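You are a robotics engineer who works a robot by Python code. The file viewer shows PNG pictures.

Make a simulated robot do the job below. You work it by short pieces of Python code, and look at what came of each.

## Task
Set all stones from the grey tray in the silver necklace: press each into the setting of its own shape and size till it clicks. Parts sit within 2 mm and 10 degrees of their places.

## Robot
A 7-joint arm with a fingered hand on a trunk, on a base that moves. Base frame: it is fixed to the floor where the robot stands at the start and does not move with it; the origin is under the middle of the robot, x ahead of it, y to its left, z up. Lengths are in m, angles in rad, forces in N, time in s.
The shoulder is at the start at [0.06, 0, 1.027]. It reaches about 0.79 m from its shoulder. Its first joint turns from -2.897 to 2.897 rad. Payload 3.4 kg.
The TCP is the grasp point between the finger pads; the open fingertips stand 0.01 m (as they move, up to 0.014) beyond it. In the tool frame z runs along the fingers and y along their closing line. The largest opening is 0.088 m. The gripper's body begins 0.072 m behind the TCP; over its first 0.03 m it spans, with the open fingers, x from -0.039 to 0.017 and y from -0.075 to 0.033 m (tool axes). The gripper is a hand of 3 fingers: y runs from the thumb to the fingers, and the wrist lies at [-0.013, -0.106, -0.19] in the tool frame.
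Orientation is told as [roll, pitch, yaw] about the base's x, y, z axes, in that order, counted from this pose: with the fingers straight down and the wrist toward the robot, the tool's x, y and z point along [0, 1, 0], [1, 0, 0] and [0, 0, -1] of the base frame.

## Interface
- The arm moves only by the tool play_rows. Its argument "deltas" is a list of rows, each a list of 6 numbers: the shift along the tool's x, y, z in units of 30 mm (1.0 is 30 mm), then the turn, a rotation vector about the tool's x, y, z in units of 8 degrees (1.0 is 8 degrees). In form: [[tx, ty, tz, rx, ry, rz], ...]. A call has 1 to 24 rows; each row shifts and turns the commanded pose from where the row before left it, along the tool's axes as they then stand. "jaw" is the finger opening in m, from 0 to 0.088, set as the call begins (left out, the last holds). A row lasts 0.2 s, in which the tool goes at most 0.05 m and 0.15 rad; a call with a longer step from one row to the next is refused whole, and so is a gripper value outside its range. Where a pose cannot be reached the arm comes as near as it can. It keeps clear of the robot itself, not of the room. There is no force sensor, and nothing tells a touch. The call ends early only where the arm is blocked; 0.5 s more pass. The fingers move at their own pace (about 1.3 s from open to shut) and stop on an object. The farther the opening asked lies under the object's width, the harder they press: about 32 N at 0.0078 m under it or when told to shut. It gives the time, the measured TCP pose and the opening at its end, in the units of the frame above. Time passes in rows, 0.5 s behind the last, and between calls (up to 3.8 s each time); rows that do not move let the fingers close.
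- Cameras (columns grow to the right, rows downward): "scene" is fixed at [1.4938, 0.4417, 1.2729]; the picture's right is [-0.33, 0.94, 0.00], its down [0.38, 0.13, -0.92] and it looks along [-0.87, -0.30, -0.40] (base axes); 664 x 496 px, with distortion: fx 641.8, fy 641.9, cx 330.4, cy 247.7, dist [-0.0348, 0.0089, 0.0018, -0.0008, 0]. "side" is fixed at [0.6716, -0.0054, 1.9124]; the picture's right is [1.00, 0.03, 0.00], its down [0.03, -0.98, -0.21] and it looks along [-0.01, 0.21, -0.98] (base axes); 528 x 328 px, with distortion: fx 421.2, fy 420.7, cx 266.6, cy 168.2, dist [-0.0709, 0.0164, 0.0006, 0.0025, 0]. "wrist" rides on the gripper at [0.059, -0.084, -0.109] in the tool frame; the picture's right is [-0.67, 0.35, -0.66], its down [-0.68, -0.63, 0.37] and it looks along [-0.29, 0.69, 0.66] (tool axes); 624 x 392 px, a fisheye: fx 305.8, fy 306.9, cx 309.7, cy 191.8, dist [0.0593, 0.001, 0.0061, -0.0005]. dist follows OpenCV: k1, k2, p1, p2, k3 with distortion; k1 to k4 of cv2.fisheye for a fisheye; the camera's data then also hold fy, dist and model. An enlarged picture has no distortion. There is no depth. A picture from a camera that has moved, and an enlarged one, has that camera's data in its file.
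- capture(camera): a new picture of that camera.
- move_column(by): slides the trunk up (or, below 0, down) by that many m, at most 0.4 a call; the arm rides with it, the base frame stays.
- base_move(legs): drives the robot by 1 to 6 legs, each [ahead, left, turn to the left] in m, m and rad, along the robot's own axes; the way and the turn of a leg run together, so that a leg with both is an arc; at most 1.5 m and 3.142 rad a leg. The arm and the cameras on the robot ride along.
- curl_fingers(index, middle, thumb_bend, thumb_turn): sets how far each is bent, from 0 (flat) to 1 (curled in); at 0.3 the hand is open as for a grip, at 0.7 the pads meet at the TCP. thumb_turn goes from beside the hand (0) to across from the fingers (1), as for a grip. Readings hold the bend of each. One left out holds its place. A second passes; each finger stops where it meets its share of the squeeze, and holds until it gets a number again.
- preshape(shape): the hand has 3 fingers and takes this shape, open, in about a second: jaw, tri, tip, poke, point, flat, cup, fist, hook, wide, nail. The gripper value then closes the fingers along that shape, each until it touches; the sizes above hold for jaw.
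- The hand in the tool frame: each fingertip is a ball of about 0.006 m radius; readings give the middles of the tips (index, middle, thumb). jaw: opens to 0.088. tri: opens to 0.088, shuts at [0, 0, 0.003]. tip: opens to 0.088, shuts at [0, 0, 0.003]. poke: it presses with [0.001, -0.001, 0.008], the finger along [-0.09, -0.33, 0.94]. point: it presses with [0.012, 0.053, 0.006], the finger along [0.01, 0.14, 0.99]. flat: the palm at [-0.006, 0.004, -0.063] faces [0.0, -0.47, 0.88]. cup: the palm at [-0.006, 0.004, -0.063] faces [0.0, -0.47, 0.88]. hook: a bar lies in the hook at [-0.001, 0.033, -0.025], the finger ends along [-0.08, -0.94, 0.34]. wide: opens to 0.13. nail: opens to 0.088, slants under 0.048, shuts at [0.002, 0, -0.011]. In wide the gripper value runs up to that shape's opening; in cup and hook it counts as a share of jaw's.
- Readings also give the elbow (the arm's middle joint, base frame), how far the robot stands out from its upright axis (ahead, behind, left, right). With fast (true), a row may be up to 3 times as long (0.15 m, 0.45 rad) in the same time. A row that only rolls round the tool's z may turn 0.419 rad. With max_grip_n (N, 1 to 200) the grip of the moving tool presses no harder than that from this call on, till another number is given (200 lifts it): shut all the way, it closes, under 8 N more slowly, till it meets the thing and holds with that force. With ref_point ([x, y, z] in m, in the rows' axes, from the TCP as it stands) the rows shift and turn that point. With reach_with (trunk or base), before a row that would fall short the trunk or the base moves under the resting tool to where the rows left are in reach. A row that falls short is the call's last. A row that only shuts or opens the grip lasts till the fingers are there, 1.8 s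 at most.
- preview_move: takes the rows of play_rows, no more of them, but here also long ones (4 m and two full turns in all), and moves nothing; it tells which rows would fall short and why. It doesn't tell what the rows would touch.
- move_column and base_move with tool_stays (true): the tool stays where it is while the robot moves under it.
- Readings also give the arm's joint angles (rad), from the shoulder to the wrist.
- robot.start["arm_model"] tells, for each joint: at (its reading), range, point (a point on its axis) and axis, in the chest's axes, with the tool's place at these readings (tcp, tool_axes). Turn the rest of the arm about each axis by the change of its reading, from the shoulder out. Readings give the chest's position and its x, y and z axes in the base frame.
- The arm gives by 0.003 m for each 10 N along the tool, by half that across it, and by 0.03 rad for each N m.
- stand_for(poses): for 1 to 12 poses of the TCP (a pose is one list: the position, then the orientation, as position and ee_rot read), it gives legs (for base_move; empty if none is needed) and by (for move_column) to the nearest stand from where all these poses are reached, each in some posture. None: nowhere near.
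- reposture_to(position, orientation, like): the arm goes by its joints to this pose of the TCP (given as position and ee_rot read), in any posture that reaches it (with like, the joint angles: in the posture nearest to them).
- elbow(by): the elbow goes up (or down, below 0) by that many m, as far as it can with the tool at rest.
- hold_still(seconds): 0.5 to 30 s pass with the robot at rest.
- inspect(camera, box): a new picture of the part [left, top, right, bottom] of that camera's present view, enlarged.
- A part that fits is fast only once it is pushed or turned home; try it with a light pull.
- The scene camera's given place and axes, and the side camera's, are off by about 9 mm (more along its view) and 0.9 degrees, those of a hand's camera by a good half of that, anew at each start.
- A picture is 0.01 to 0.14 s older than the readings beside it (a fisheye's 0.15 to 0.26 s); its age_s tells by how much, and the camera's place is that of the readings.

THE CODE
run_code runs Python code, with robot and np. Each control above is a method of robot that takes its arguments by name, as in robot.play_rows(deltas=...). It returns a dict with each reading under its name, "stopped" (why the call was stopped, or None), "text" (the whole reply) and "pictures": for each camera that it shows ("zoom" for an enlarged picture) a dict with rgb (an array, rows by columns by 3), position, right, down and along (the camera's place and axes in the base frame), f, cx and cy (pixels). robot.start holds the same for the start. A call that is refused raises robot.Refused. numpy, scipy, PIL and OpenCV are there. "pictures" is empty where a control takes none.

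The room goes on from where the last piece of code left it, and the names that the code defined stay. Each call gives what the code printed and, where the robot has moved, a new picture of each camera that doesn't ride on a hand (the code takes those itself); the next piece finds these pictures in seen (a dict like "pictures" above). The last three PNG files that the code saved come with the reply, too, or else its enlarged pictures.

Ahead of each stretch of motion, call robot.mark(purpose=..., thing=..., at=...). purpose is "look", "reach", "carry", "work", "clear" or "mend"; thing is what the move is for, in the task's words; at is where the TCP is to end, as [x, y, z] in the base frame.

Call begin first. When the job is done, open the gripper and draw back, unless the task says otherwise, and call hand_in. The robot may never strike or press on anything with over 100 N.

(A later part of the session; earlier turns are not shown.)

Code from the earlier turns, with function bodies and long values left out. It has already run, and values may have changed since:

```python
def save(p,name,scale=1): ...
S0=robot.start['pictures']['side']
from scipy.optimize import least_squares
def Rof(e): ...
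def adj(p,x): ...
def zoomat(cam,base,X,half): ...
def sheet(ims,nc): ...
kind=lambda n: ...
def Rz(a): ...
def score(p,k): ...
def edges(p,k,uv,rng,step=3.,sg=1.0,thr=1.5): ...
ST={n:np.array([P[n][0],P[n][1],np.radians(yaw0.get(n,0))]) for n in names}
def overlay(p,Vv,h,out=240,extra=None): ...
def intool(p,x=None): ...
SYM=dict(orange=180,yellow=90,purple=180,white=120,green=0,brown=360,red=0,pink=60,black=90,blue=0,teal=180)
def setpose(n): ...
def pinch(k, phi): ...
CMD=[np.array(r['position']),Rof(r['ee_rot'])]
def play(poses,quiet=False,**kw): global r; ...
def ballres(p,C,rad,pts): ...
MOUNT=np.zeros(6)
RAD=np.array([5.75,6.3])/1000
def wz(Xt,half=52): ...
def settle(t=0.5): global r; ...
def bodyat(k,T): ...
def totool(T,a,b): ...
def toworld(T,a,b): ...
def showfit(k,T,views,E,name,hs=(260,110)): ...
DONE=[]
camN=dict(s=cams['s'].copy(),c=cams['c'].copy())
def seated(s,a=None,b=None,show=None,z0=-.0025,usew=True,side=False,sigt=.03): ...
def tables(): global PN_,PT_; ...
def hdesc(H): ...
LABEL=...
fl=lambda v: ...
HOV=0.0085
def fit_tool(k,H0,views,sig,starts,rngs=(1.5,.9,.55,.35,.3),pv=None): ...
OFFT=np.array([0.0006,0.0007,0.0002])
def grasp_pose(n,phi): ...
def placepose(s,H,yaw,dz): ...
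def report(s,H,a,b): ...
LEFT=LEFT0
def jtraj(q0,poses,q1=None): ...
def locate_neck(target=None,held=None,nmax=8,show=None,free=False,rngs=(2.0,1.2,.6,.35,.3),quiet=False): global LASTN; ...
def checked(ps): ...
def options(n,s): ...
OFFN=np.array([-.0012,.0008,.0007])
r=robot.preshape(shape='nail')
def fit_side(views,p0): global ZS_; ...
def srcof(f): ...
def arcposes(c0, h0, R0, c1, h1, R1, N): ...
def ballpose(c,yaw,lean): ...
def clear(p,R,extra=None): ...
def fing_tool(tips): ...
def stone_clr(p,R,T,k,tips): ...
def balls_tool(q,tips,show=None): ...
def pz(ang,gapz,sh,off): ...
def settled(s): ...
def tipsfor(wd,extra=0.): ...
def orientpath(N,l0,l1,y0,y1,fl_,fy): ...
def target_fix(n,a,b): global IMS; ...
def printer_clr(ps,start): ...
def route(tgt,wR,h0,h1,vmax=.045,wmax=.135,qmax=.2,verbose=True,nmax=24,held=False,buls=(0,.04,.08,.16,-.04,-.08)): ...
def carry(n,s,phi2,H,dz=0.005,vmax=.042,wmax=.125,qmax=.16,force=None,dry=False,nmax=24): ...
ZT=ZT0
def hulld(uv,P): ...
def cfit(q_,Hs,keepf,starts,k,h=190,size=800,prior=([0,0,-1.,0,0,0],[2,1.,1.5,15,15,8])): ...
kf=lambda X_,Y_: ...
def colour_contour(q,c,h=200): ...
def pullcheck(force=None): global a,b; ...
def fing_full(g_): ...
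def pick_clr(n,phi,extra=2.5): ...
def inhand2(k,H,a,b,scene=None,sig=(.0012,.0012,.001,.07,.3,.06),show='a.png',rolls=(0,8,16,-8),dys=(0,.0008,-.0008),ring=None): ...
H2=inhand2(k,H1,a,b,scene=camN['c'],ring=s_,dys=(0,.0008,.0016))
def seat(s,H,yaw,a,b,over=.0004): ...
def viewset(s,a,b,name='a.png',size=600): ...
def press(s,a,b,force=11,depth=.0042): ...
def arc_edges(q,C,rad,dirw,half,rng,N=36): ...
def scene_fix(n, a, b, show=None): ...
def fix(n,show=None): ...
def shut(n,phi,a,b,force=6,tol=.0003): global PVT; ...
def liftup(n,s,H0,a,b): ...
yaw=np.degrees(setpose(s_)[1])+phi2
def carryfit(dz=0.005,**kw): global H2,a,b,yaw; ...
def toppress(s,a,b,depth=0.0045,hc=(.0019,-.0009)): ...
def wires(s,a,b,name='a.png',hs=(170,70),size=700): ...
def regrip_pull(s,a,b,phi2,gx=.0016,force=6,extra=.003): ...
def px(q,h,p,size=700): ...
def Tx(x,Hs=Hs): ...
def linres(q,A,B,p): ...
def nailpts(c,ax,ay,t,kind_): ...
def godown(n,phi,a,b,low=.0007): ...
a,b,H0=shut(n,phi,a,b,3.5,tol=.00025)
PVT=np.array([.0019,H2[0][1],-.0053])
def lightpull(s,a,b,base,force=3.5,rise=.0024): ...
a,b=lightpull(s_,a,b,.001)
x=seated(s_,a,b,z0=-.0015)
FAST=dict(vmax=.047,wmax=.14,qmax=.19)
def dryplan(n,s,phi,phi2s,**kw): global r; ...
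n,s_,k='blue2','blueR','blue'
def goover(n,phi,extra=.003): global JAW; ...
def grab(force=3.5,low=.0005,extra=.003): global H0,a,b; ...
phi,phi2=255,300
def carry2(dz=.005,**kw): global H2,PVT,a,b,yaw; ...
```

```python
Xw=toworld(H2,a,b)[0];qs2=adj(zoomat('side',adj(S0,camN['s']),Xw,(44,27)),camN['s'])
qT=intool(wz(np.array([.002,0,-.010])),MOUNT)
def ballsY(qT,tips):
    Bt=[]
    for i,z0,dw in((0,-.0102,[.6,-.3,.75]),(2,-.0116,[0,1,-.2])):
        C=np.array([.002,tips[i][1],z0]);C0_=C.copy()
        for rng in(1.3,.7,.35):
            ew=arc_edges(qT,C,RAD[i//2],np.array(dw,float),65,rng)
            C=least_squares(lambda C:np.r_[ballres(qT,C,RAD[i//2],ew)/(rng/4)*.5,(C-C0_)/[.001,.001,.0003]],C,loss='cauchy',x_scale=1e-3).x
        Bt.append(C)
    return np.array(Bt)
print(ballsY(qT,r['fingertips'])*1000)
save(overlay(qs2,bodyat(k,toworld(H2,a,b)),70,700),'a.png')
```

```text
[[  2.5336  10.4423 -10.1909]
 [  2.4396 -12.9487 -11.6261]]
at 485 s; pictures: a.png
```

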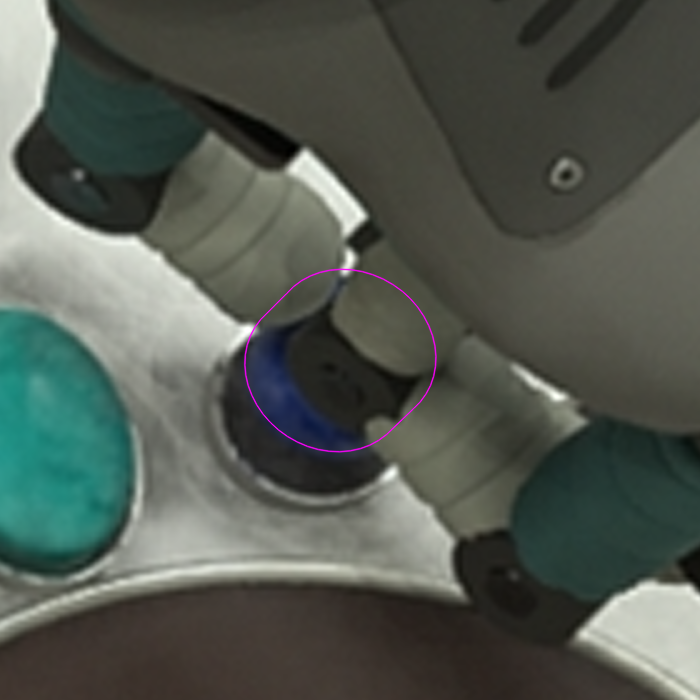

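```python
def inhand3(H,a,b,scene,show='a.png',sigx=.001):
    global PVT
    Bt=ballsY(intool(wz(np.array([.002,0,-.010])),MOUNT),r['fingertips']);yc=Bt[:,1].mean()+.0003
    c=H[0]+H[1]@np.r_[pinch(k,phi)[0],.0037];H=(H[0]+[0,yc-c[1],0],H[1]);PVT=np.array([.0019,yc,-.0053]);print('balls',np.round(Bt*1000,1).tolist(),'pinch centre y',round(yc*1000,2))
    out=[]
    return inhand2(k,H,a,b,scene=scene,ring=s_,sig=(sigx,.00025,.001,.06,.25,.06),dys=(0,),show=show)
def setit(H,pull=True):
    global a,b,x
    base=(a-CMD[0])[2]
    a,b=seat(s_,H,yaw,a,b,over=0);x=seated(s_,a,b,z0=-.0015);im1=viewset(s_,a,b,None,450);ok=False
    if x[2]<-.0008 and np.abs(x[3:5]).max()<.045:
        a,b=press(s_,a,b,force=9,depth=.0040);x=seated(s_,a,b,z0=-.002);im1+=viewset(s_,a,b,None,450)
        if x[2]<-.0018 and pull:
            a,b=lightpull(s_,a,b,base,rise=.0028);x=seated(s_,a,b,z0=-.0015);im1+=viewset(s_,a,b,None,450);ok=x[2]<-.0018
    save(sheet(im1,3 if len(im1)<=3 else 2),'a.png');return ok
H2=inhand3(H2,a,b,camN['c'],show='b.png');report(s_,H2,a,b)
print(setit(H2))
```

```text
balls [[2.5, 10.4, -10.2], [2.4, -12.9, -11.6]] pinch centre y -0.96
   pivot mm [ 2.4  -1.06 -5.22] base z -0.76 roll 6.7 pitch 1.2 yaw 105.2 [(118, 0.03)] 93
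stone vs blueR (tool x,y; height) mm [ 1.01 -0.94  4.62] yaw 0
t 487.0 pos [1.0566 0.4157 0.8255] err mm [ 0.2  0.2 -0.5] rot mrad [2. 3. 1.] gap 0.01 tips [0.0015, 0.0107, -0.0102] [0.0022, -0.014, -0.0119]  {"joints allow a turn about the tool's z of": [2.269, -2.793]}
neck fix: vision-reading mm [-1.77  1.14  0.81] mrad [-0.4 -0.6  0.6] vision-cmd [-1.54  1.31  0.08] [3.  4.1 4. ] sd [0.05 0.07 0.1 ] {'blueR': (23, 0.06), 'blackR': (122, 0.07), 'greenR': (154, 0.04), 'triR': (136, 0.04), 'hexR': (148, 0.04), 'ovalR': (131, 0.04)}
TCP over rim -3.23 err in tool [-0.04  0.37  0.34] 0.0099 [[0.0015, 0.0107, -0.0102], [0.0022, -0.014, -0.0119]]
seated blueR mm [-0.07  0.01 -2.2 ] rot deg [ 0.1  0.2 -0. ] [(56, 0.02)]
t 488.2 pos [1.0562 0.4174 0.8249] err mm [-0.2  1.9  2.9] rot mrad [2. 2. 0.] gap 0.0108 tips [0.0026, 0.0096, -0.0107] [0.0022, -0.014, -0.0119]  {"joints allow a turn about the tool's z of": [2.269, -2.793]}
neck fix: vision-reading mm [-1.42 -0.75  0.68] mrad [-0.1  0.2  2.4] vision-cmd [-1.5   1.12  3.55] [2.2 1.9 2.8] sd [0.05 0.07 0.1 ] {'blueR': (22, 0.06), 'blackR': (122, 0.06), 'greenR': (146, 0.04), 'triR': (137, 0.04), 'hexR': (148, 0.04), 'ovalR': (131, 0.04)}
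TCP over rim -3.76 0.0108 [[0.0026, 0.0096, -0.0107], [0.0022, -0.014, -0.0119]]
seated blueR mm [-0.07  0.01 -2.17] rot deg [ 0.2  0.  -0. ] [(48, 0.02)]
t 489.9 pos [1.0556 0.4179 0.8273] err mm [-0.8  2.4 -0.7] rot mrad [4. 5. 2.] gap 0.0088 tips [0.0025, 0.0079, -0.0108] [0.002, -0.0112, -0.013]  {"joints allow a turn about the tool's z of": [2.269, -2.793]}
neck fix: vision-reading mm [-1.72 -1.13  1.23] mrad [-1.  -1.   1.4] vision-cmd [-1.69  0.74  1.07] [3.1 4.5 3.8] sd [0.05 0.07 0.1 ] {'blueR': (30, 0.06), 'blackR': (123, 0.06), 'greenR': (157, 0.03), 'triR': (138, 0.04), 'hexR': (148, 0.03), 'ovalR': (131, 0.05)}
hand rose 3.44 TCP over rim -0.31 gap 0.0065 [[0.0027, 0.0067, -0.0107], [0.0022, -0.011, -0.0116]]
seated blueR mm [-0.03  0.   -2.22] rot deg [-0.1 -0.  -0. ] [(23, 0.02)]
True
at 490 s; pictures: scene, side, b.png, a.png
```

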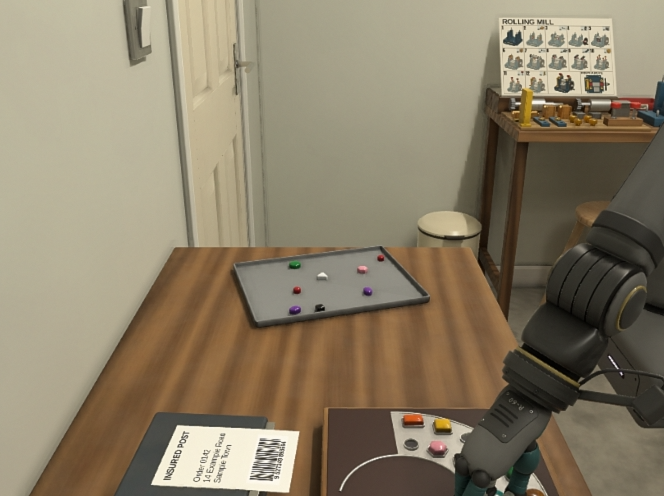

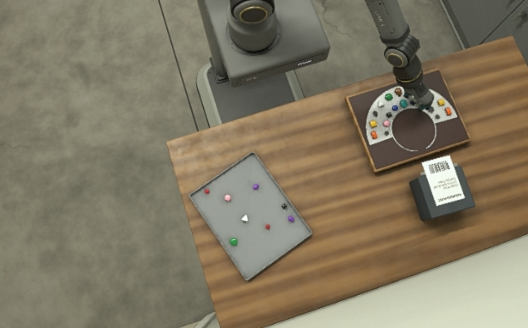

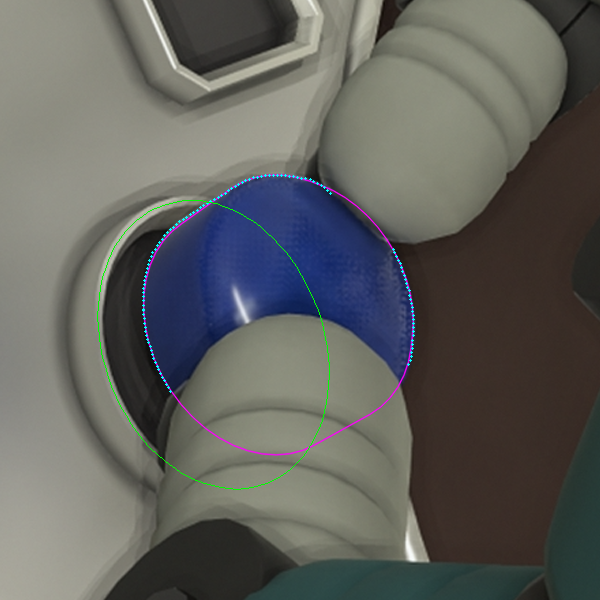

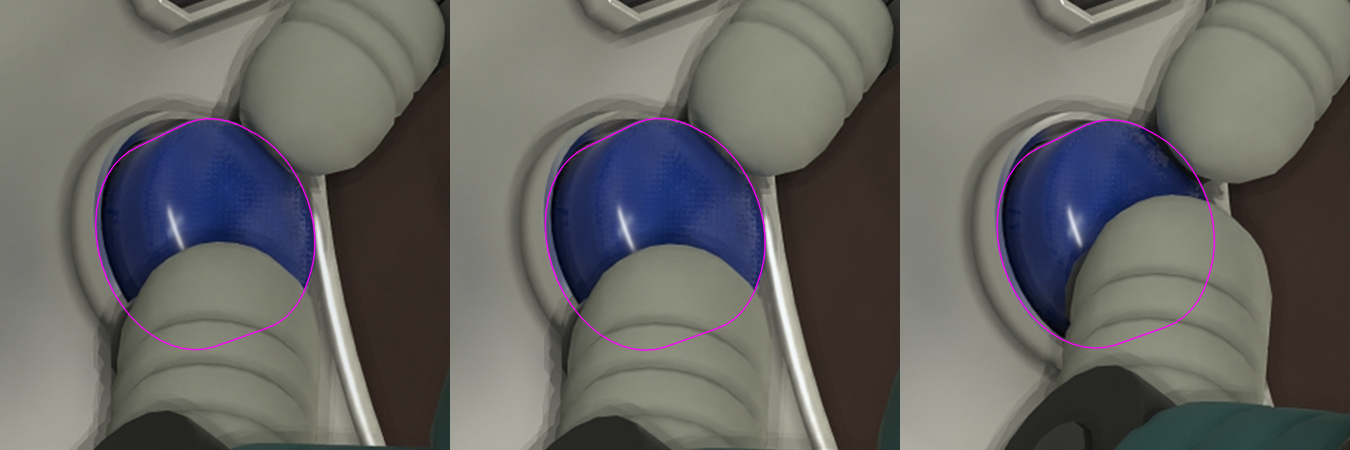

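```python
DONE.append(s_);tables()
def carry2(dz=.005,**kw):
    global a,b,yaw,H2,PVT
    yaw=np.degrees(setpose(s_)[1])+phi2;Hc=(H0[0]+[.0005,0,.0005],H0[1]);want,wR=placepose(s_,Hc,yaw,dz)
    ps=route(want-OFFN,wR,.045,.03,**dict(dict(FAST,held=.4),**kw));checked(ps);assert len(ps)<=24
    robot.mark(purpose='carry',thing=LABEL[k],at=fl(want-[0,0,dz+.002]));LEFT.remove(n)
    play(ps);settle();a,b=locate_neck(held=(k,Hc),free=True);print('gap',r['finger_gap'],'joints',r['joint angles'])
    H2=inhand3(Hc,a,b,camN['c']);return report(s_,H2,a,b)
def setit(H,pull=True,rise=.0022):
    global a,b,x
    base=(a-CMD[0])[2]
    a,b=seat(s_,H,yaw,a,b,over=0);x=seated(s_,a,b,z0=-.0015);im1=viewset(s_,a,b,None,450);ok=False
    if x[2]<-.0008 and np.abs(x[3:5]).max()<.04:
        a,b=press(s_,a,b,force=9,depth=.0040);x=seated(s_,a,b,z0=-.002);im1+=viewset(s_,a,b,None,450)
        if x[2]<-.0018 and pull:
            a,b=lightpull(s_,a,b,base,rise=rise);x=seated(s_,a,b,z0=-.0015);im1+=viewset(s_,a,b,None,450);ok=x[2]<-.0018
    save(sheet(im1,3 if len(im1)<=3 else 2),'a.png');return ok
n,s_,k='pink1','hexR','pink';GOV=(.0012,-.0020,.0017);options(n,s_)
for ph in(240,300): print(ph,pick_clr(n,ph,3));dryplan(n,s_,ph,(240,300))
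```

```text
pink1 0 85.0 0.518 40.15 {}
pink1 180 -95.0 0.419 43.42 {}
pink1 240 -35.0 0.352 32.63 {}
pink1 300 25.0 0.413 22.89 {}
hexR 0 90.0 0.467 {'sqR': 2.0}
hexR 240 -30.0 0.506 {}
hexR 300 30.0 0.426 {}
240 {'rim': 32.7, 'floor': 1.9}
approach route 18 rows bulge 0.04 turn 0.25 0.97 top 0.87 max joint step 0.21 margin 0.2 end [ 0.26  0.49 -0.21  2.07  0.36 -0.05 -0.17] printer 97 bias [-0.01  0.24  0.03] zmax 0.06 xrange -0.07 0.0
  carry 240 route 20 rows bulge 0.16 turn 0.02 0.7 top 0.87 max joint step 0.19 margin 0.45 end [-1.66  1.31 -1.21  1.23  0.56  1.07  1.28] printer 46 bias [0.12 0.22 0.09] zmax 0.17 xrange -0.03 0.12
  carry 300 route 18 rows bulge 0.08 turn 0.02 0.96 top 0.87 max joint step 0.18 margin 0.32 end [-1.34  0.72 -0.57  1.71  0.43  0.21  0.09] printer 57 bias [-0.02  0.3  -0.06] zmax 0.0 xrange -0.02 0.03
300 {'rim': 22.2, 'floor': 1.9}
approach route 22 rows bulge 0.08 turn 0.25 0.97 top 0.87 max joint step 0.19 margin 0.31 end [ 1.29  0.81  0.75  1.78  0.19  0.46 -1.38] printer 88 bias [-0.07  0.2   0.08] zmax 0.16 xrange -0.07 0.0
  carry 240 route 25 rows bulge 0.16 turn 0.02 0.96 top 0.87 max joint step 0.19 margin 0.43 end [-1.63  1.24 -1.11  1.23  0.43  1.04  1.35] printer 43 bias [0.03 0.21 0.22] zmax 0.31 xrange -0.06 0.03
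  carry 300 route 20 rows bulge 0.16 turn 0.25 0.97 top 0.87 max joint step 0.18 margin 0.5 end [-1.25  0.69 -0.45  1.71  0.09  0.2   0.37] printer 41 bias [-0.13  0.18  0.13] zmax 0.13 xrange -0.13 -0.0
at 490 s; pictures: none, as the robot has not moved
```

```python
phi,phi2=240,300;grab()
```

```text
route 18 rows bulge 0.04 turn 0.25 0.97 top 0.87 max joint step 0.21 margin 0.2 end [ 0.26  0.49 -0.21  2.07  0.36 -0.05 -0.17] printer 97 bias [-0.01  0.24  0.03] zmax 0.06 xrange -0.07 0.0
t 495.0 pos [0.5587 0.1421 0.8117] err mm [-1.4  0.1  0.6] rot mrad [ 4.  2. -1.] gap 0.0187 tips [0.0013, 0.0153, -0.0111] [0.002, -0.0157, -0.013]  {"joints allow a turn about the tool's z of": [2.967, -3.491]}
tray fix: vision-reading mm [0.46 0.67 0.33] mrad [-2.5  2.  -0.1] vision-cmd [-0.95  1.    0.64] [ 1.2  4.1 -0.9] {'white1': 0.05, 'purple1': 0.06, 'green2': 0.02, 'pink1': 0.06}
target pink1 shift mm/deg [ 0.04 -0.09  3.  ] [(150, 0.05)] 118
scene fix: hand higher by 0.24 mm rest [-0.    0.02 -0.01] stone shift [ 0.01 -0.09] balls [[2.0, 15.7, -10.2], [2.0, -14.9, -11.7]] [0.07, 0.08]
t 496.6 pos [0.5603 0.1414 0.8013] err mm [-1.3  0.  -0.1] rot mrad [ 3.  6. -1.] gap 0.0187 tips [0.0013, 0.0153, -0.0111] [0.002, -0.0157, -0.013]  {"joints allow a turn about the tool's z of": [3.142, -3.316]}
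tray fix: vision-reading mm [0.86 0.97 0.49] mrad [ 0.4  2.1 -0.4] vision-cmd [-0.3   1.01  0.38] [ 1.7  8.3 -1.4] {'white1': 0.04, 'purple1': 0.06, 'green2': 0.02, 'pink1': 0.07}
target pink1 shift mm/deg [ 0.08 -0.05  0.  ] [(160, 0.06)] 109
scene fix: hand higher by 0.33 mm rest [-0.01 -0.01  0.02] stone shift [ 0.02 -0.06] balls [[2.0, 15.7, -10.2], [2.0, -14.9, -11.7]] [0.07, 0.12]
to go in tool [-0.67  0.2  -0.67] yaw -0.0
tray fix: vision-reading mm [0.88 0.88 0.17] mrad [-1.8  0.  -0.6] vision-cmd [-0.27  0.92  0.06] [-0.4  6.2 -1.6] {'white1': 0.04, 'purple1': 0.04, 'green2': 0.02}
t 498.3 pos [0.5592 0.1419 0.8035] err mm [-1.7  0.4  1.4] rot mrad [ 1.  6. -1.] gap 0.0121 tips [0.0011, 0.0105, -0.0109] [0.002, -0.0128, -0.0112]  {"joints allow a turn about the tool's z of": [3.142, -3.316]}
0.0121 [[0.0011, 0.0105, -0.0109], [0.002, -0.0128, -0.0112]]
tray fix: vision-reading mm [ 1.24  0.17 -0.88] mrad [-1.6  0.3 -0.3] vision-cmd [-0.45  0.68  0.54] [-0.3  6.4 -1.4] {'white1': 0.04, 'purple1': 0.04, 'green2': 0.04}
target pink1 shift mm/deg [-0.66  0.1  -0.04] [(116, 0.03)] 101
TCP height -1.52 pivot mm [ 0.64 -0.44 -6.02] base z -1.52 roll -0.2 pitch 0.0 yaw 120.0 fingers say y -0.5
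at 499 s; pictures: scene, side, a.png
```

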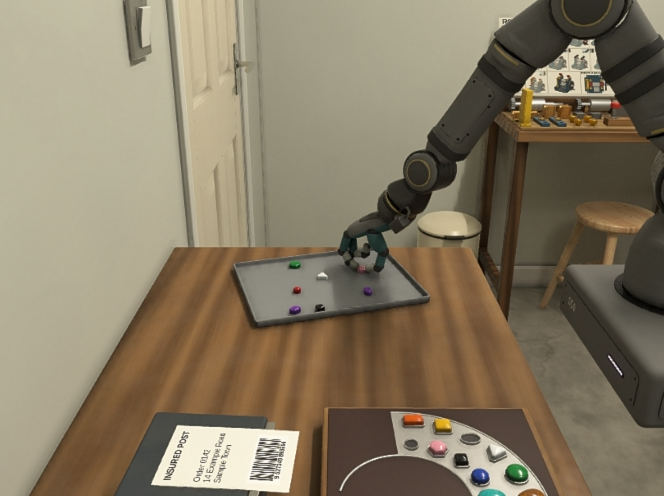

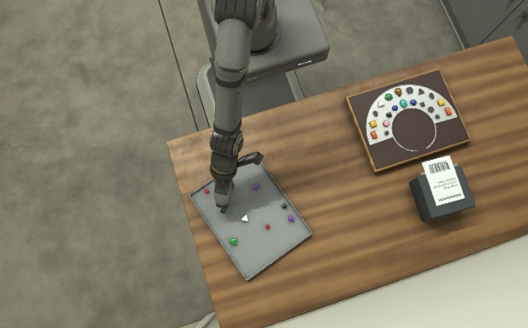

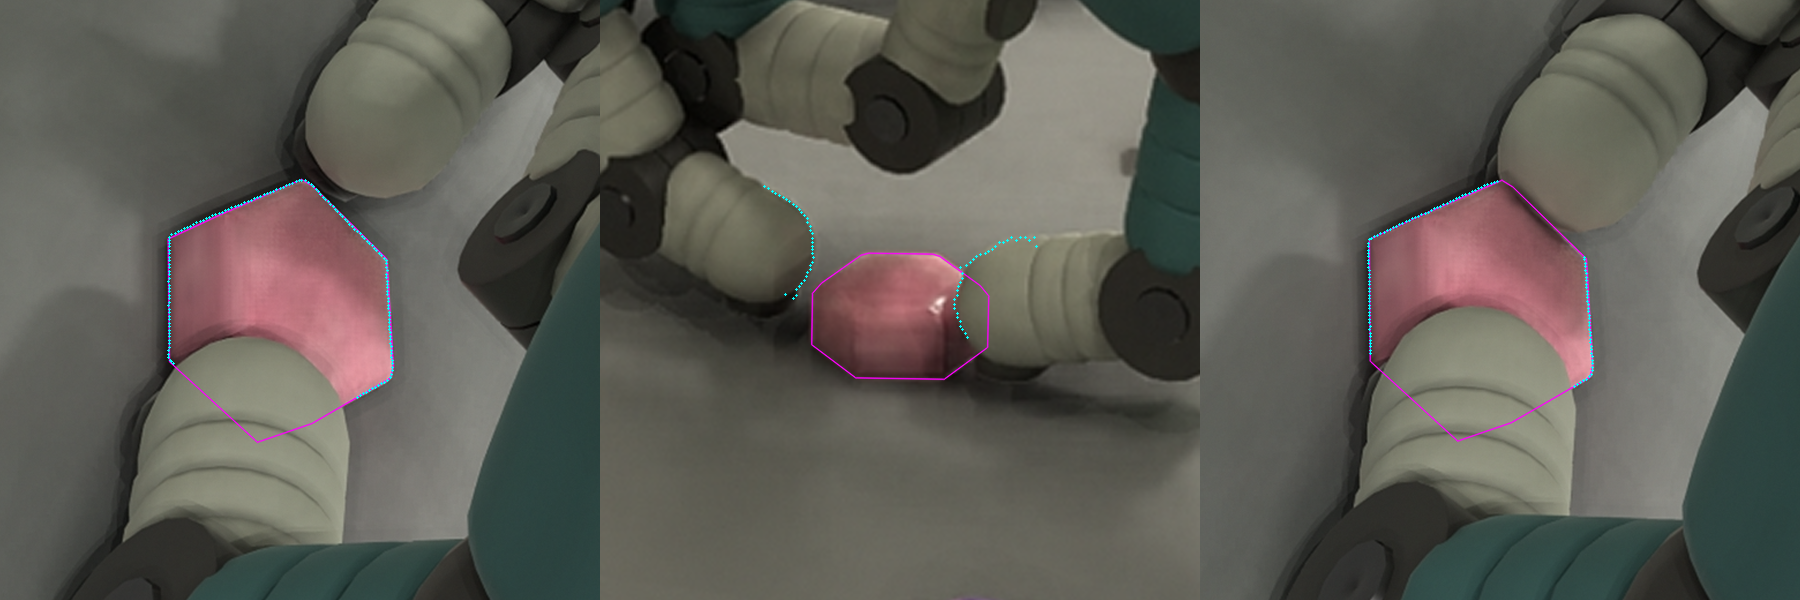

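```python
q_=intool(wz(H0[0]+[0,0,-.004]),MOUNT)
for dy in(-4,-2,0,2,4):
    H_,(sc,x_,E,rs)=fit_tool(k,(H0[0],H0[1]@Rz(np.radians(dy))),[q_],(.002,.002,.00005,.002,.002,.1),(0,),rngs=(1.5,1.1,.8,.55,.35,.3));print(dy,hdesc(H_),rs,round(sc),x_.round(4))
print(SYM)
```

```text
-4 pivot mm [ 0.59 -0.47 -6.02] base z -1.52 roll -0.2 pitch 0.0 yaw 118.8 [(116, 0.06)] 70 [-0.     -0.      0.      0.      0.     -0.0497]
-2 pivot mm [ 0.62 -0.44 -6.02] base z -1.52 roll -0.2 pitch 0.0 yaw 119.4 [(116, 0.05)] 86 [-0.     -0.      0.      0.      0.     -0.0239]
0 pivot mm [ 0.64 -0.42 -6.02] base z -1.52 roll -0.2 pitch 0.0 yaw 120.1 [(116, 0.02)] 105 [-0.      0.      0.     -0.      0.0001 -0.0025]
2 pivot mm [ 0.65 -0.4  -6.02] base z -1.52 roll -0.2 pitch 0.0 yaw 121.0 [(117, 0.02)] 103 [0.     0.     0.     0.0002 0.0001 0.0166]
4 pivot mm [ 0.64 -0.43 -6.02] base z -1.52 roll -0.2 pitch 0.0 yaw 121.5 [(117, 0.04)] 93 [-0.      0.      0.      0.0002  0.0001  0.0436]
{'orange': 180, 'yellow': 90, 'purple': 180, 'white': 120, 'green': 0, 'brown': 360, 'red': 0, 'pink': 60, 'black': 90, 'blue': 0, 'teal': 180}
at 499 s; pictures: 2172_zoom.png
```

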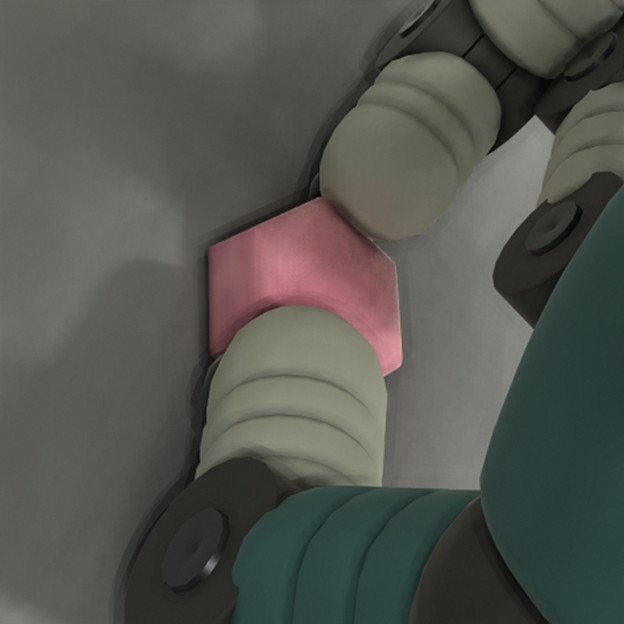

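```python
carry2()
```

```text
route 18 rows bulge 0.08 turn 0.02 0.96 top 0.871 max joint step 0.19 margin 0.32 end [-1.32  0.71 -0.54  1.71  0.33  0.21  0.17] printer 57 bias [-0.03  0.3  -0.04] zmax 0.01 xrange -0.03 0.03
t 503.0 pos [1.1047 0.3998 0.8324] err mm [ 0.2  0.4 -0.2] rot mrad [ 2.  4. -1.] gap 0.0117 tips [0.0011, 0.0105, -0.0109] [0.002, -0.0128, -0.0112]  {"joints allow a turn about the tool's z of": [1.571, -1.92]}
neck fix: vision-reading mm [-2.16 -0.13  0.82] mrad [0.6 1.7 1.4] vision-cmd [-0.96  1.08 -0.99] [ 3.   6.1 -0.1] sd [0.04 0.06 0.08] {'hexR': (35, 0.02), 'redR': (8, 0.12), 'blackR': (31, 0.06), 'ovalR': (122, 0.04), 'triR': (138, 0.04), 'sqR': (38, 0.07), 'rectR': (25, 0.06), 'blueR': (30, 0.06)}
gap 0.0117 joints [-1.299, 0.709, -0.52, 1.712, 0.288, 0.206, 0.201]
balls [[2.4, 11.1, -10.3], [1.8, -12.6, -11.7]] pinch centre y -0.46
   pivot mm [ 0.63 -0.48 -5.69] base z -1.23 roll 8.3 pitch 0.6 yaw 120.3 [(120, 0.03)] 101
stone vs hexR (tool x,y; height) mm [-0.19 -0.07  3.28] yaw 0.0
at 503 s; pictures: scene, side, a.png
```

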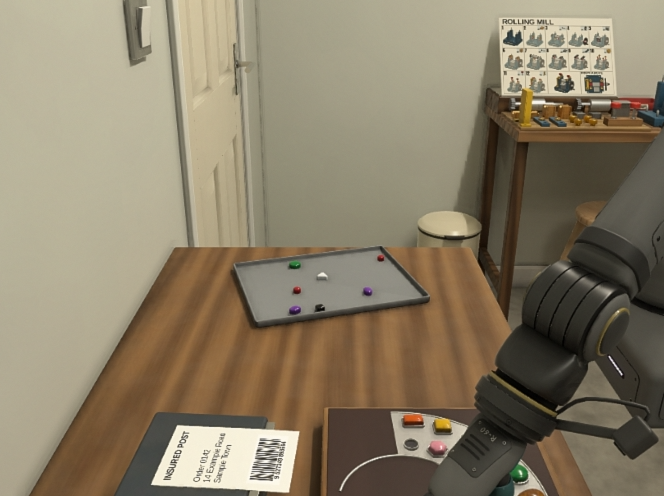

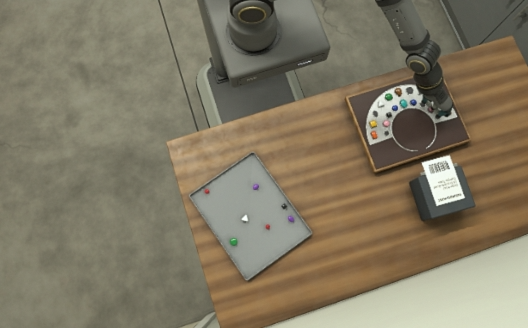

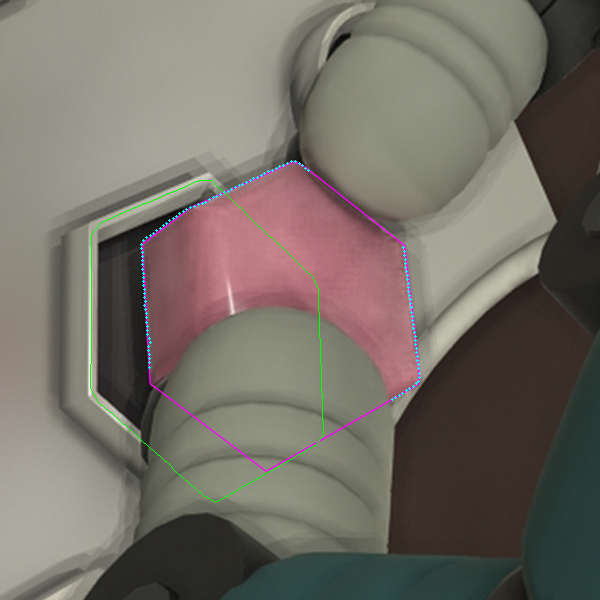

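```python
print(setit(H2))
```

```text
t 505.6 pos [1.1048 0.3996 0.8273] err mm [0.1 0.1 0.1] rot mrad [ 0.  3. -2.] gap 0.0118 tips [0.0011, 0.0105, -0.0109] [0.002, -0.0128, -0.0112]  {"joints allow a turn about the tool's z of": [1.571, -2.094]}
neck fix: vision-reading mm [-1.3   0.46 -0.71] mrad [0.1 0.9 2.3] vision-cmd [-1.46  0.27 -0.64] [0.6 4.  0.4] sd [0.05 0.06 0.07] {'hexR': (22, 0.05), 'ovalR': (125, 0.03), 'triR': (138, 0.04), 'sqR': (42, 0.06), 'rectR': (26, 0.02), 'blueR': (37, 0.01)}
TCP over rim -2.75 err in tool [-0.95  0.14 -0.35] 0.0118 [[0.0011, 0.0105, -0.0109], [0.002, -0.0128, -0.0112]]
seated hexR mm [-0.2   0.   -1.09] rot deg [-0.  -0.9 -0.1] [(53, 0.03)]
t 506.9 pos [1.1053 0.4    0.8243] err mm [0.6 0.5 1.1] rot mrad [-1.  2. -1.] gap 0.0112 tips [0.0011, 0.0105, -0.0109] [0.002, -0.0128, -0.0112]  {"joints allow a turn about the tool's z of": [1.571, -2.094]}
neck fix: vision-reading mm [-2.02 -0.05  1.19] mrad [0.7 0.5 1.4] vision-cmd [-1.38  0.46  2.25] [-0.1  2.   0.6] sd [0.05 0.06 0.07] {'hexR': (30, 0.02), 'ovalR': (124, 0.03), 'triR': (137, 0.05), 'sqR': (40, 0.06), 'rectR': (26, 0.02), 'blueR': (40, 0.01)}
TCP over rim -3.85 0.0113 [[0.0011, 0.0105, -0.0109], [0.002, -0.0128, -0.0112]]
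seated hexR mm [ 0.04  0.   -2.26] rot deg [ 0.  -0.4 -0. ] [(66, 0.02)]
t 508.6 pos [1.1059 0.4001 0.8264] err mm [ 1.2  0.6 -2.3] rot mrad [-0.  2.  1.] gap 0.0105 tips [0.0013, 0.0111, -0.0099] [0.003, -0.0137, -0.0117]  {"joints allow a turn about the tool's z of": [1.571, -2.094]}
neck fix: vision-reading mm [-2.92  0.13  0.71] mrad [0.1 0.1 2. ] vision-cmd [-1.69  0.64 -1.47] [1.3 4.  0.2] sd [0.05 0.06 0.07] {'hexR': (29, 0.04), 'ovalR': (124, 0.02), 'triR': (138, 0.06), 'sqR': (42, 0.06), 'rectR': (26, 0.02), 'blueR': (40, 0.01)}
hand rose 1.72 TCP over rim -2.13 gap 0.0105 [[0.0013, 0.0111, -0.0099], [0.003, -0.0137, -0.0117]]
seated hexR mm [-0.04 -0.   -2.26] rot deg [-0.  -0.2 -0. ] [(62, 0.01)]
True
at 509 s; pictures: scene, side, a.png
```

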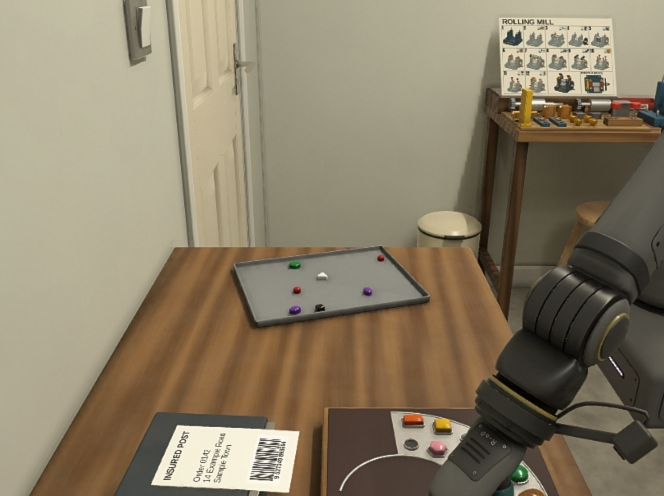

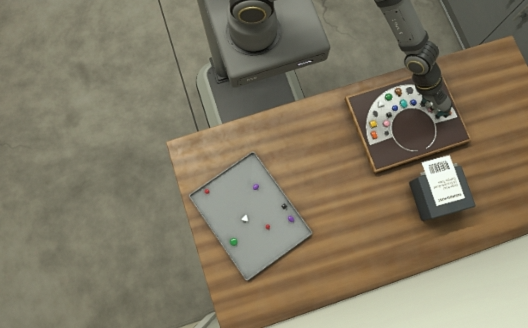

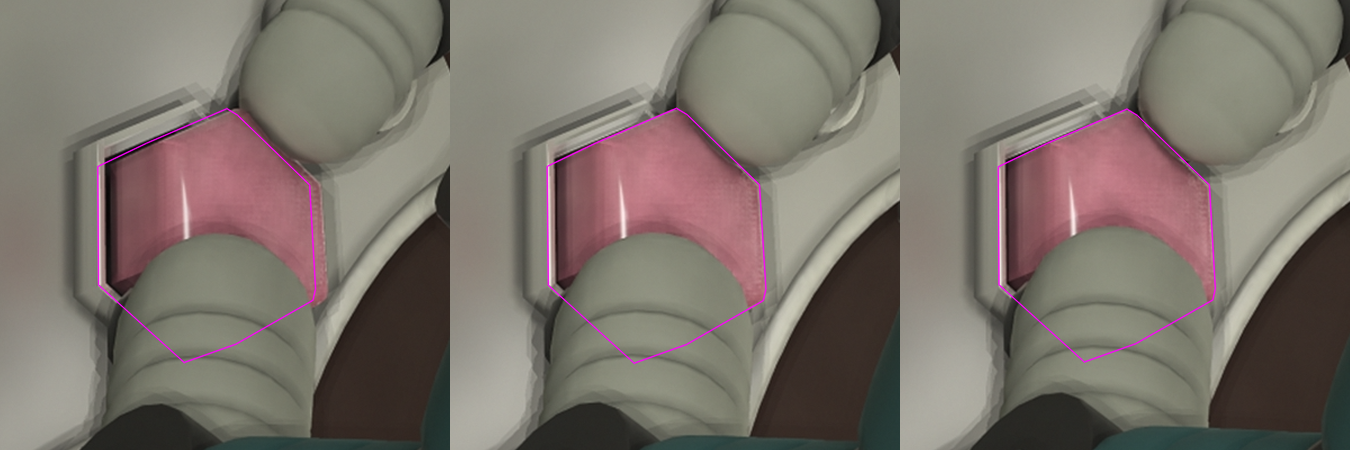

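```python
DONE.append(s_);tables()
n,s_,k='black2','blackR','black';GOV=(.0012,-.0019,.0017);options(n,s_)
for ph in(270,): print(ph,pick_clr(n,ph,3));dryplan(n,s_,ph,(270,0))
```

```text
black2 180 -67.2 0.427 -3.15 {}
black2 270 22.8 0.405 8.0 {'purple2': 2.8}
blackR 0 90.0 0.441 {'blueR': 2.3}
blackR 270 0.0 0.431 {}
270 {'rim': 7.3, 'floor': 2.0, 'purple2': 2.8}
approach route 16 rows bulge 0.04 turn 0.25 0.97 top 0.871 max joint step 0.2 margin 0.52 end [ 0.76  0.71  0.55  1.82  0.45  0.25 -1.23] printer 46 bias [-0.08  0.15  0.13] zmax 0.14 xrange -0.08 0.0
  carry 270 route 19 rows bulge 0.08 turn 0.02 0.96 top 0.862 max joint step 0.19 margin 0.51 end [-1.8   1.02 -1.08  1.69  0.54  0.53  0.73] printer 47 bias [-0.03  0.08  0.29] zmax 0.3 xrange -0.04 0.01
  carry 0 route 14 rows bulge 0 turn 0.02 0.96 top 0.862 max joint step 0.14 margin 0.55 end [-0.16  0.81  0.67  1.63  0.15  0.45 -1.12] printer 87 bias [-0.14  0.19 -0.07] zmax -0.0 xrange -0.14 -0.0
at 509 s; pictures: none, as the robot has not moved
```

```python
phi,phi2=270,0;grab(low=.0003)
```

```text
route 16 rows bulge 0.04 turn 0.25 0.97 top 0.871 max joint step 0.2 margin 0.52 end [ 0.76  0.71  0.55  1.82  0.45  0.25 -1.23] printer 46 bias [-0.08  0.15  0.13] zmax 0.14 xrange -0.08 0.0
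t 513.5 pos [0.7103 0.123  0.8108] err mm [ 0.2 -0.6 -0.4] rot mrad [ 3.  3. -1.] gap 0.0161 tips [0.0022, 0.0141, -0.0097] [0.0019, -0.014, -0.0112]  {"joints allow a turn about the tool's z of": [0.698, -1.745]}
tray fix: vision-reading mm [-0.11  0.01 -0.69] mrad [ 0.1 -0.  -0.1] vision-cmd [ 0.01 -0.45 -1.38] [ 3.   2.7 -0.7] {'black2': 0.06}
target black2 shift mm/deg [-0.02  0.05 -1.82] [(121, 0.08)] 68
scene fix: hand higher by 2.04 mm rest [-0.03 -0.24  0.15] stone shift [0.01 0.12] balls [[2.3, 14.1, -10.1], [2.4, -14.3, -11.5]] [0.14, 0.21]
t 515.1 pos [0.7102 0.1233 0.803 ] err mm [-0.8  0.4  1.1] rot mrad [5. 5. 1.] gap 0.0161 tips [0.0022, 0.0141, -0.0097] [0.0019, -0.014, -0.0112]  {"joints allow a turn about the tool's z of": [0.698, -1.745]}
tray fix: vision-reading mm [-0.1   0.71 -0.13] mrad [-0.  -0.1 -0.1] vision-cmd [-0.75  1.27  0.74] [5.4 4.5 1.3] {'black2': 0.06}
target black2 shift mm/deg [-0.01 -0.06  2.29] [(110, 0.08)] 60
scene fix: hand higher by -0.16 mm rest [-0.01 -0.07  0.06] stone shift [-0.02  0.04] balls [[2.3, 14.1, -10.1], [2.4, -14.2, -11.4]] [0.08, 0.24]
to go in tool [ 0.43  0.19 -0.38] yaw -2.2
tray fix: vision-reading mm [0. 0. 0.] mrad [0. 0. 0.] vision-cmd [-0.66  0.56  0.87] [5.4 4.6 1.4] {}
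t 517.0 pos [0.7098 0.1246 0.8027] err mm [-1.5  1.4  0.8] rot mrad [5. 5. 1.] gap 0.0079 tips [0.0028, 0.0083, -0.0106] [0.0025, -0.0121, -0.0119]  {"joints allow a turn about the tool's z of": [0.698, -1.92]}
0.0079 [[0.0028, 0.0083, -0.0106], [0.0025, -0.0121, -0.0119]]
tray fix: vision-reading mm [0. 0. 0.] mrad [0. 0. 0.] vision-cmd [-1.48  1.38  0.77] [5.4 4.6 1.4] {}
target black2 shift mm/deg [-0.93  1.34 -6.82] [(52, 0.07)] 29
TCP height -2.38 pivot mm [ 1.46 -0.73 -6.88] base z -2.38 roll 0.0 pitch -0.2 yaw 85.4 fingers say y -1.25
at 518 s; pictures: scene, side, a.png
```

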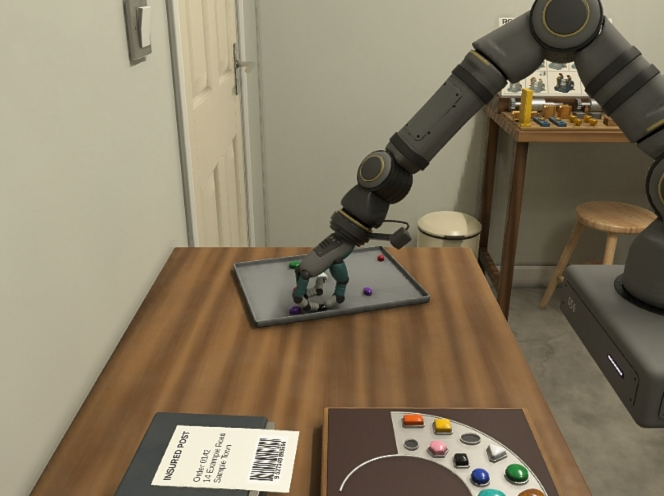

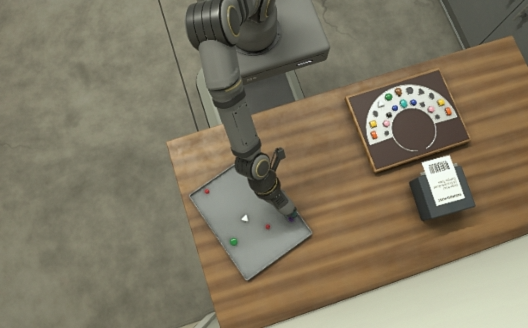

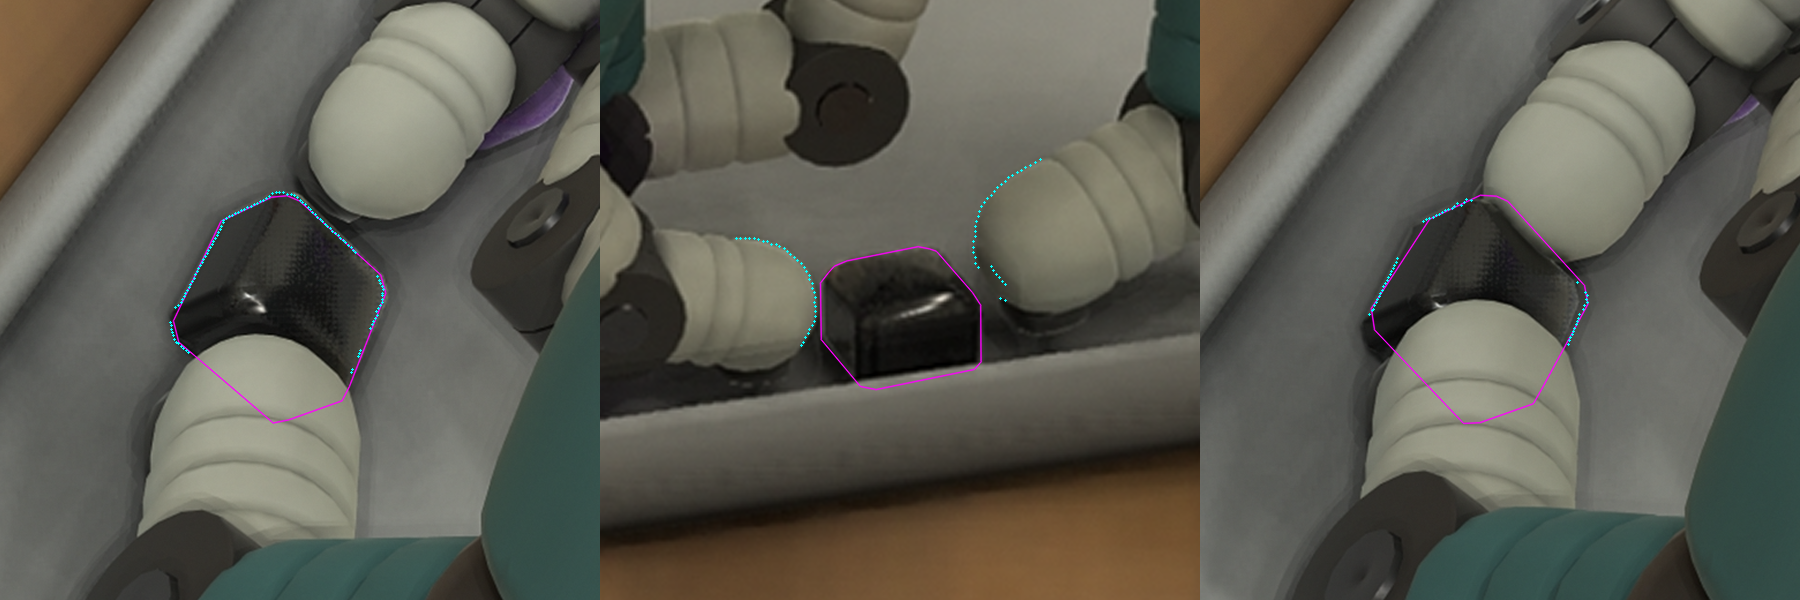

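```python
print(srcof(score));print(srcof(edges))
Hg=(np.array([.0015,-.0016,-.0022]),Rof([0,0,0]).T@Rz(np.radians(-phi)))
print(hdesc(Hg))
sN=s_
Bt=ballsY(intool(wz(np.array([.002,0,-.010])),MOUNT),r['fingertips']);print(Bt*1000);yc=Bt[:,1].mean()+.0003;Hg[0][1]=yc;PVT=np.array([.0019,yc,-.0053])
q_=intool(wz(Hg[0]+[0,0,-.004]),MOUNT);res_=[]
for dx in(0,.0007):
  for dy in(-3,0,3):
    H_,(sc,x_,E,rs)=fit_tool(k,(Hg[0]+[dx,0,0],Hg[1]@Rz(np.radians(dy))),[q_],(.001,.00025,.0007,.004,.004,.05),(0,),rngs=(1.2,1.,.8,.55,.35,.3));print(hdesc(H_),rs,round(sc));res_.append((sc,H_,E))
sc,Hb2,E=max(res_,key=lambda t:t[0]);showfit(k,Hb2,[(q_,None)],E,'a.png',[180])
```

```text
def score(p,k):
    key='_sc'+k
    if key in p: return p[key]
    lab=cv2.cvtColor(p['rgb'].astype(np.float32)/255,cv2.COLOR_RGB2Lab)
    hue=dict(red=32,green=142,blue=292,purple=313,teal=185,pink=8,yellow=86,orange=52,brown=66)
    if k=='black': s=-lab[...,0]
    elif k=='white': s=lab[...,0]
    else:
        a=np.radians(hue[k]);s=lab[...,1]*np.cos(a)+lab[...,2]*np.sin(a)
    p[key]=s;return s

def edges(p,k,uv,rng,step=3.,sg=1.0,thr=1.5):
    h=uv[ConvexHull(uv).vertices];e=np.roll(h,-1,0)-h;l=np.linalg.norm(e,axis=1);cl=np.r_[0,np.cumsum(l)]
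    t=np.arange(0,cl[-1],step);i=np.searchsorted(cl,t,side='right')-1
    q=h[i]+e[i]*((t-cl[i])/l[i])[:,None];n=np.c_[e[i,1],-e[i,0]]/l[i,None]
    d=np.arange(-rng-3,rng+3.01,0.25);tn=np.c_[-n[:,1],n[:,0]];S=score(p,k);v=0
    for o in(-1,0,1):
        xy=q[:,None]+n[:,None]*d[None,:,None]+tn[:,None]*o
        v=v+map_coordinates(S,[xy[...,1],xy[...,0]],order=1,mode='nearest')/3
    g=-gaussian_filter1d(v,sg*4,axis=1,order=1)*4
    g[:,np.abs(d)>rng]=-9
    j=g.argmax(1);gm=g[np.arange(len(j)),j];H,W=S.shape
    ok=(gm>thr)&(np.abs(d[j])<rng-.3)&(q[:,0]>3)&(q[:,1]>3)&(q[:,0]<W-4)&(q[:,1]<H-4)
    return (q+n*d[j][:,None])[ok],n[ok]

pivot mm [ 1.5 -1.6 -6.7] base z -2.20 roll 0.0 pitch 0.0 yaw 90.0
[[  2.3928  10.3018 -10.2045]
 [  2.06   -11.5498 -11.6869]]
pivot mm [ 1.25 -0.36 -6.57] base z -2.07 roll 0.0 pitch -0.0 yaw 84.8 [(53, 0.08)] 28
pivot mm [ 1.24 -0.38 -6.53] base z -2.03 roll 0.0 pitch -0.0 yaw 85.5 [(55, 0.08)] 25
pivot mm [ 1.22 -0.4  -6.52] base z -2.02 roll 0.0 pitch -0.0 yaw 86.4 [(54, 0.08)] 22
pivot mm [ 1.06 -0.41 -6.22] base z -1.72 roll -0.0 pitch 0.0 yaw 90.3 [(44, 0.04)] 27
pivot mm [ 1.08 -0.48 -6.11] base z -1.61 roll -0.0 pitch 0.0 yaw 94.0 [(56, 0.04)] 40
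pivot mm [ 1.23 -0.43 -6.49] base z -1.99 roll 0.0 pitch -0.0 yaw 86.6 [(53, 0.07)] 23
at 518 s; pictures: a.png
```

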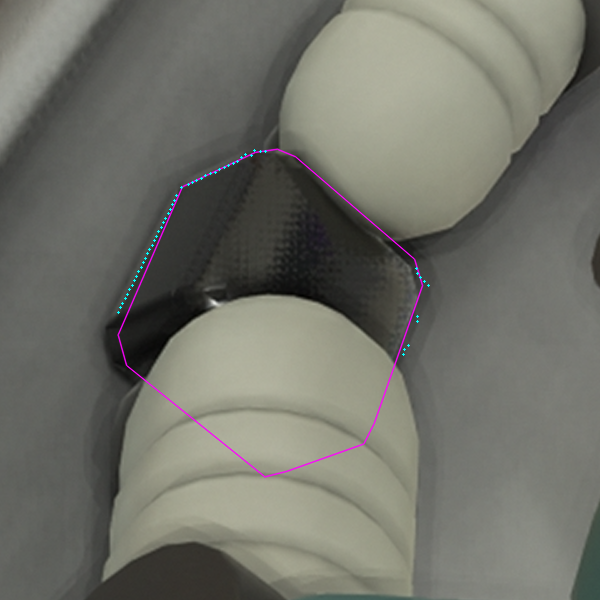

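```python
def pinchy():
    Bt=ballsY(intool(wz(np.array([.002,0,-.010])),MOUNT),r['fingertips']);yc=Bt[1,1]+.0042+pinch(k,phi)[1]/2;tp=r['fingertips']
    print('thumb ball',np.round(Bt[1]*1000,1),'pinch centre y',round(yc*1000,2),'readings say',round((tp[0][1]+tp[2][1])*500+.3,2));return yc
def inhand3(H,a,b,scene,show='a.png',sigx=.001):
    global PVT
    yc=pinchy();c=H[0]+H[1]@np.r_[pinch(k,phi)[0],.0037];H=(H[0]+[0,yc-c[1],0],H[1]);PVT=np.array([.0019,yc,-.0053])
    return inhand2(k,H,a,b,scene=scene,ring=s_,sig=(sigx,.00028,.001,.06,.25,.06),dys=(0,),show=show)
Hg[0][1]=pinchy()
H_,(sc,x_,E,rs)=fit_tool(k,Hg,[q_],(.001,.00025,.0007,.004,.004,.05),(0,),rngs=(1.,.8,.55,.35,.3));print(hdesc(H_),rs,round(sc));showfit(k,H_,[(q_,None)],E,'b.png',[180])
H0=H_ if sc>35 else Hg
carry2()
```

```text
thumb ball [  2.1 -11.6 -11.7] pinch centre y -1.55 readings say -1.6
pivot mm [ 1.62 -1.57 -6.58] base z -2.08 roll 0.0 pitch 0.0 yaw 90.0 [(69, 0.1)] 27
route 14 rows bulge 0 turn 0.02 0.96 top 0.862 max joint step 0.13 margin 0.55 end [-0.19  0.8   0.64  1.62  0.21  0.46 -1.16] printer 85 bias [-0.14  0.19 -0.07] zmax -0.0 xrange -0.14 -0.0
t 521.0 pos [1.0844 0.416  0.8309] err mm [-0.   3.3 -1. ] rot mrad [-0.  3.  3.] gap 0.0072 tips [0.0028, 0.0083, -0.0106] [0.0025, -0.0121, -0.0119]  {"joints allow a turn about the tool's z of": [2.967, -1.222]}
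neck fix: vision-reading mm [-2.17 -0.54  0.54] mrad [-2.1  0.4  2.4] vision-cmd [-2.21  1.6  -0.5 ] [-0.   3.3  1.8] sd [0.1  0.03 0.12] {'blackR': (27, 0.04), 'ovalR': (118, 0.03), 'triR': (149, 0.04), 'greenR': (167, 0.08), 'blueR': (21, 0.02)}
gap 0.0072 joints [-0.168, 0.805, 0.66, 1.628, 0.169, 0.454, -1.14]
thumb ball [  2.2 -11.5 -11.7] pinch centre y -1.49 readings say -1.6
   pivot mm [ 1.59 -1.54 -6.25] base z -2.08 roll 22.2 pitch 0.4 yaw 90.8 [(60, 0.05)] 36
stone vs blackR (tool x,y; height) mm [ 0.36 -0.68  3.67] yaw 0.9
at 522 s; pictures: scene, side, b.png, a.png
```

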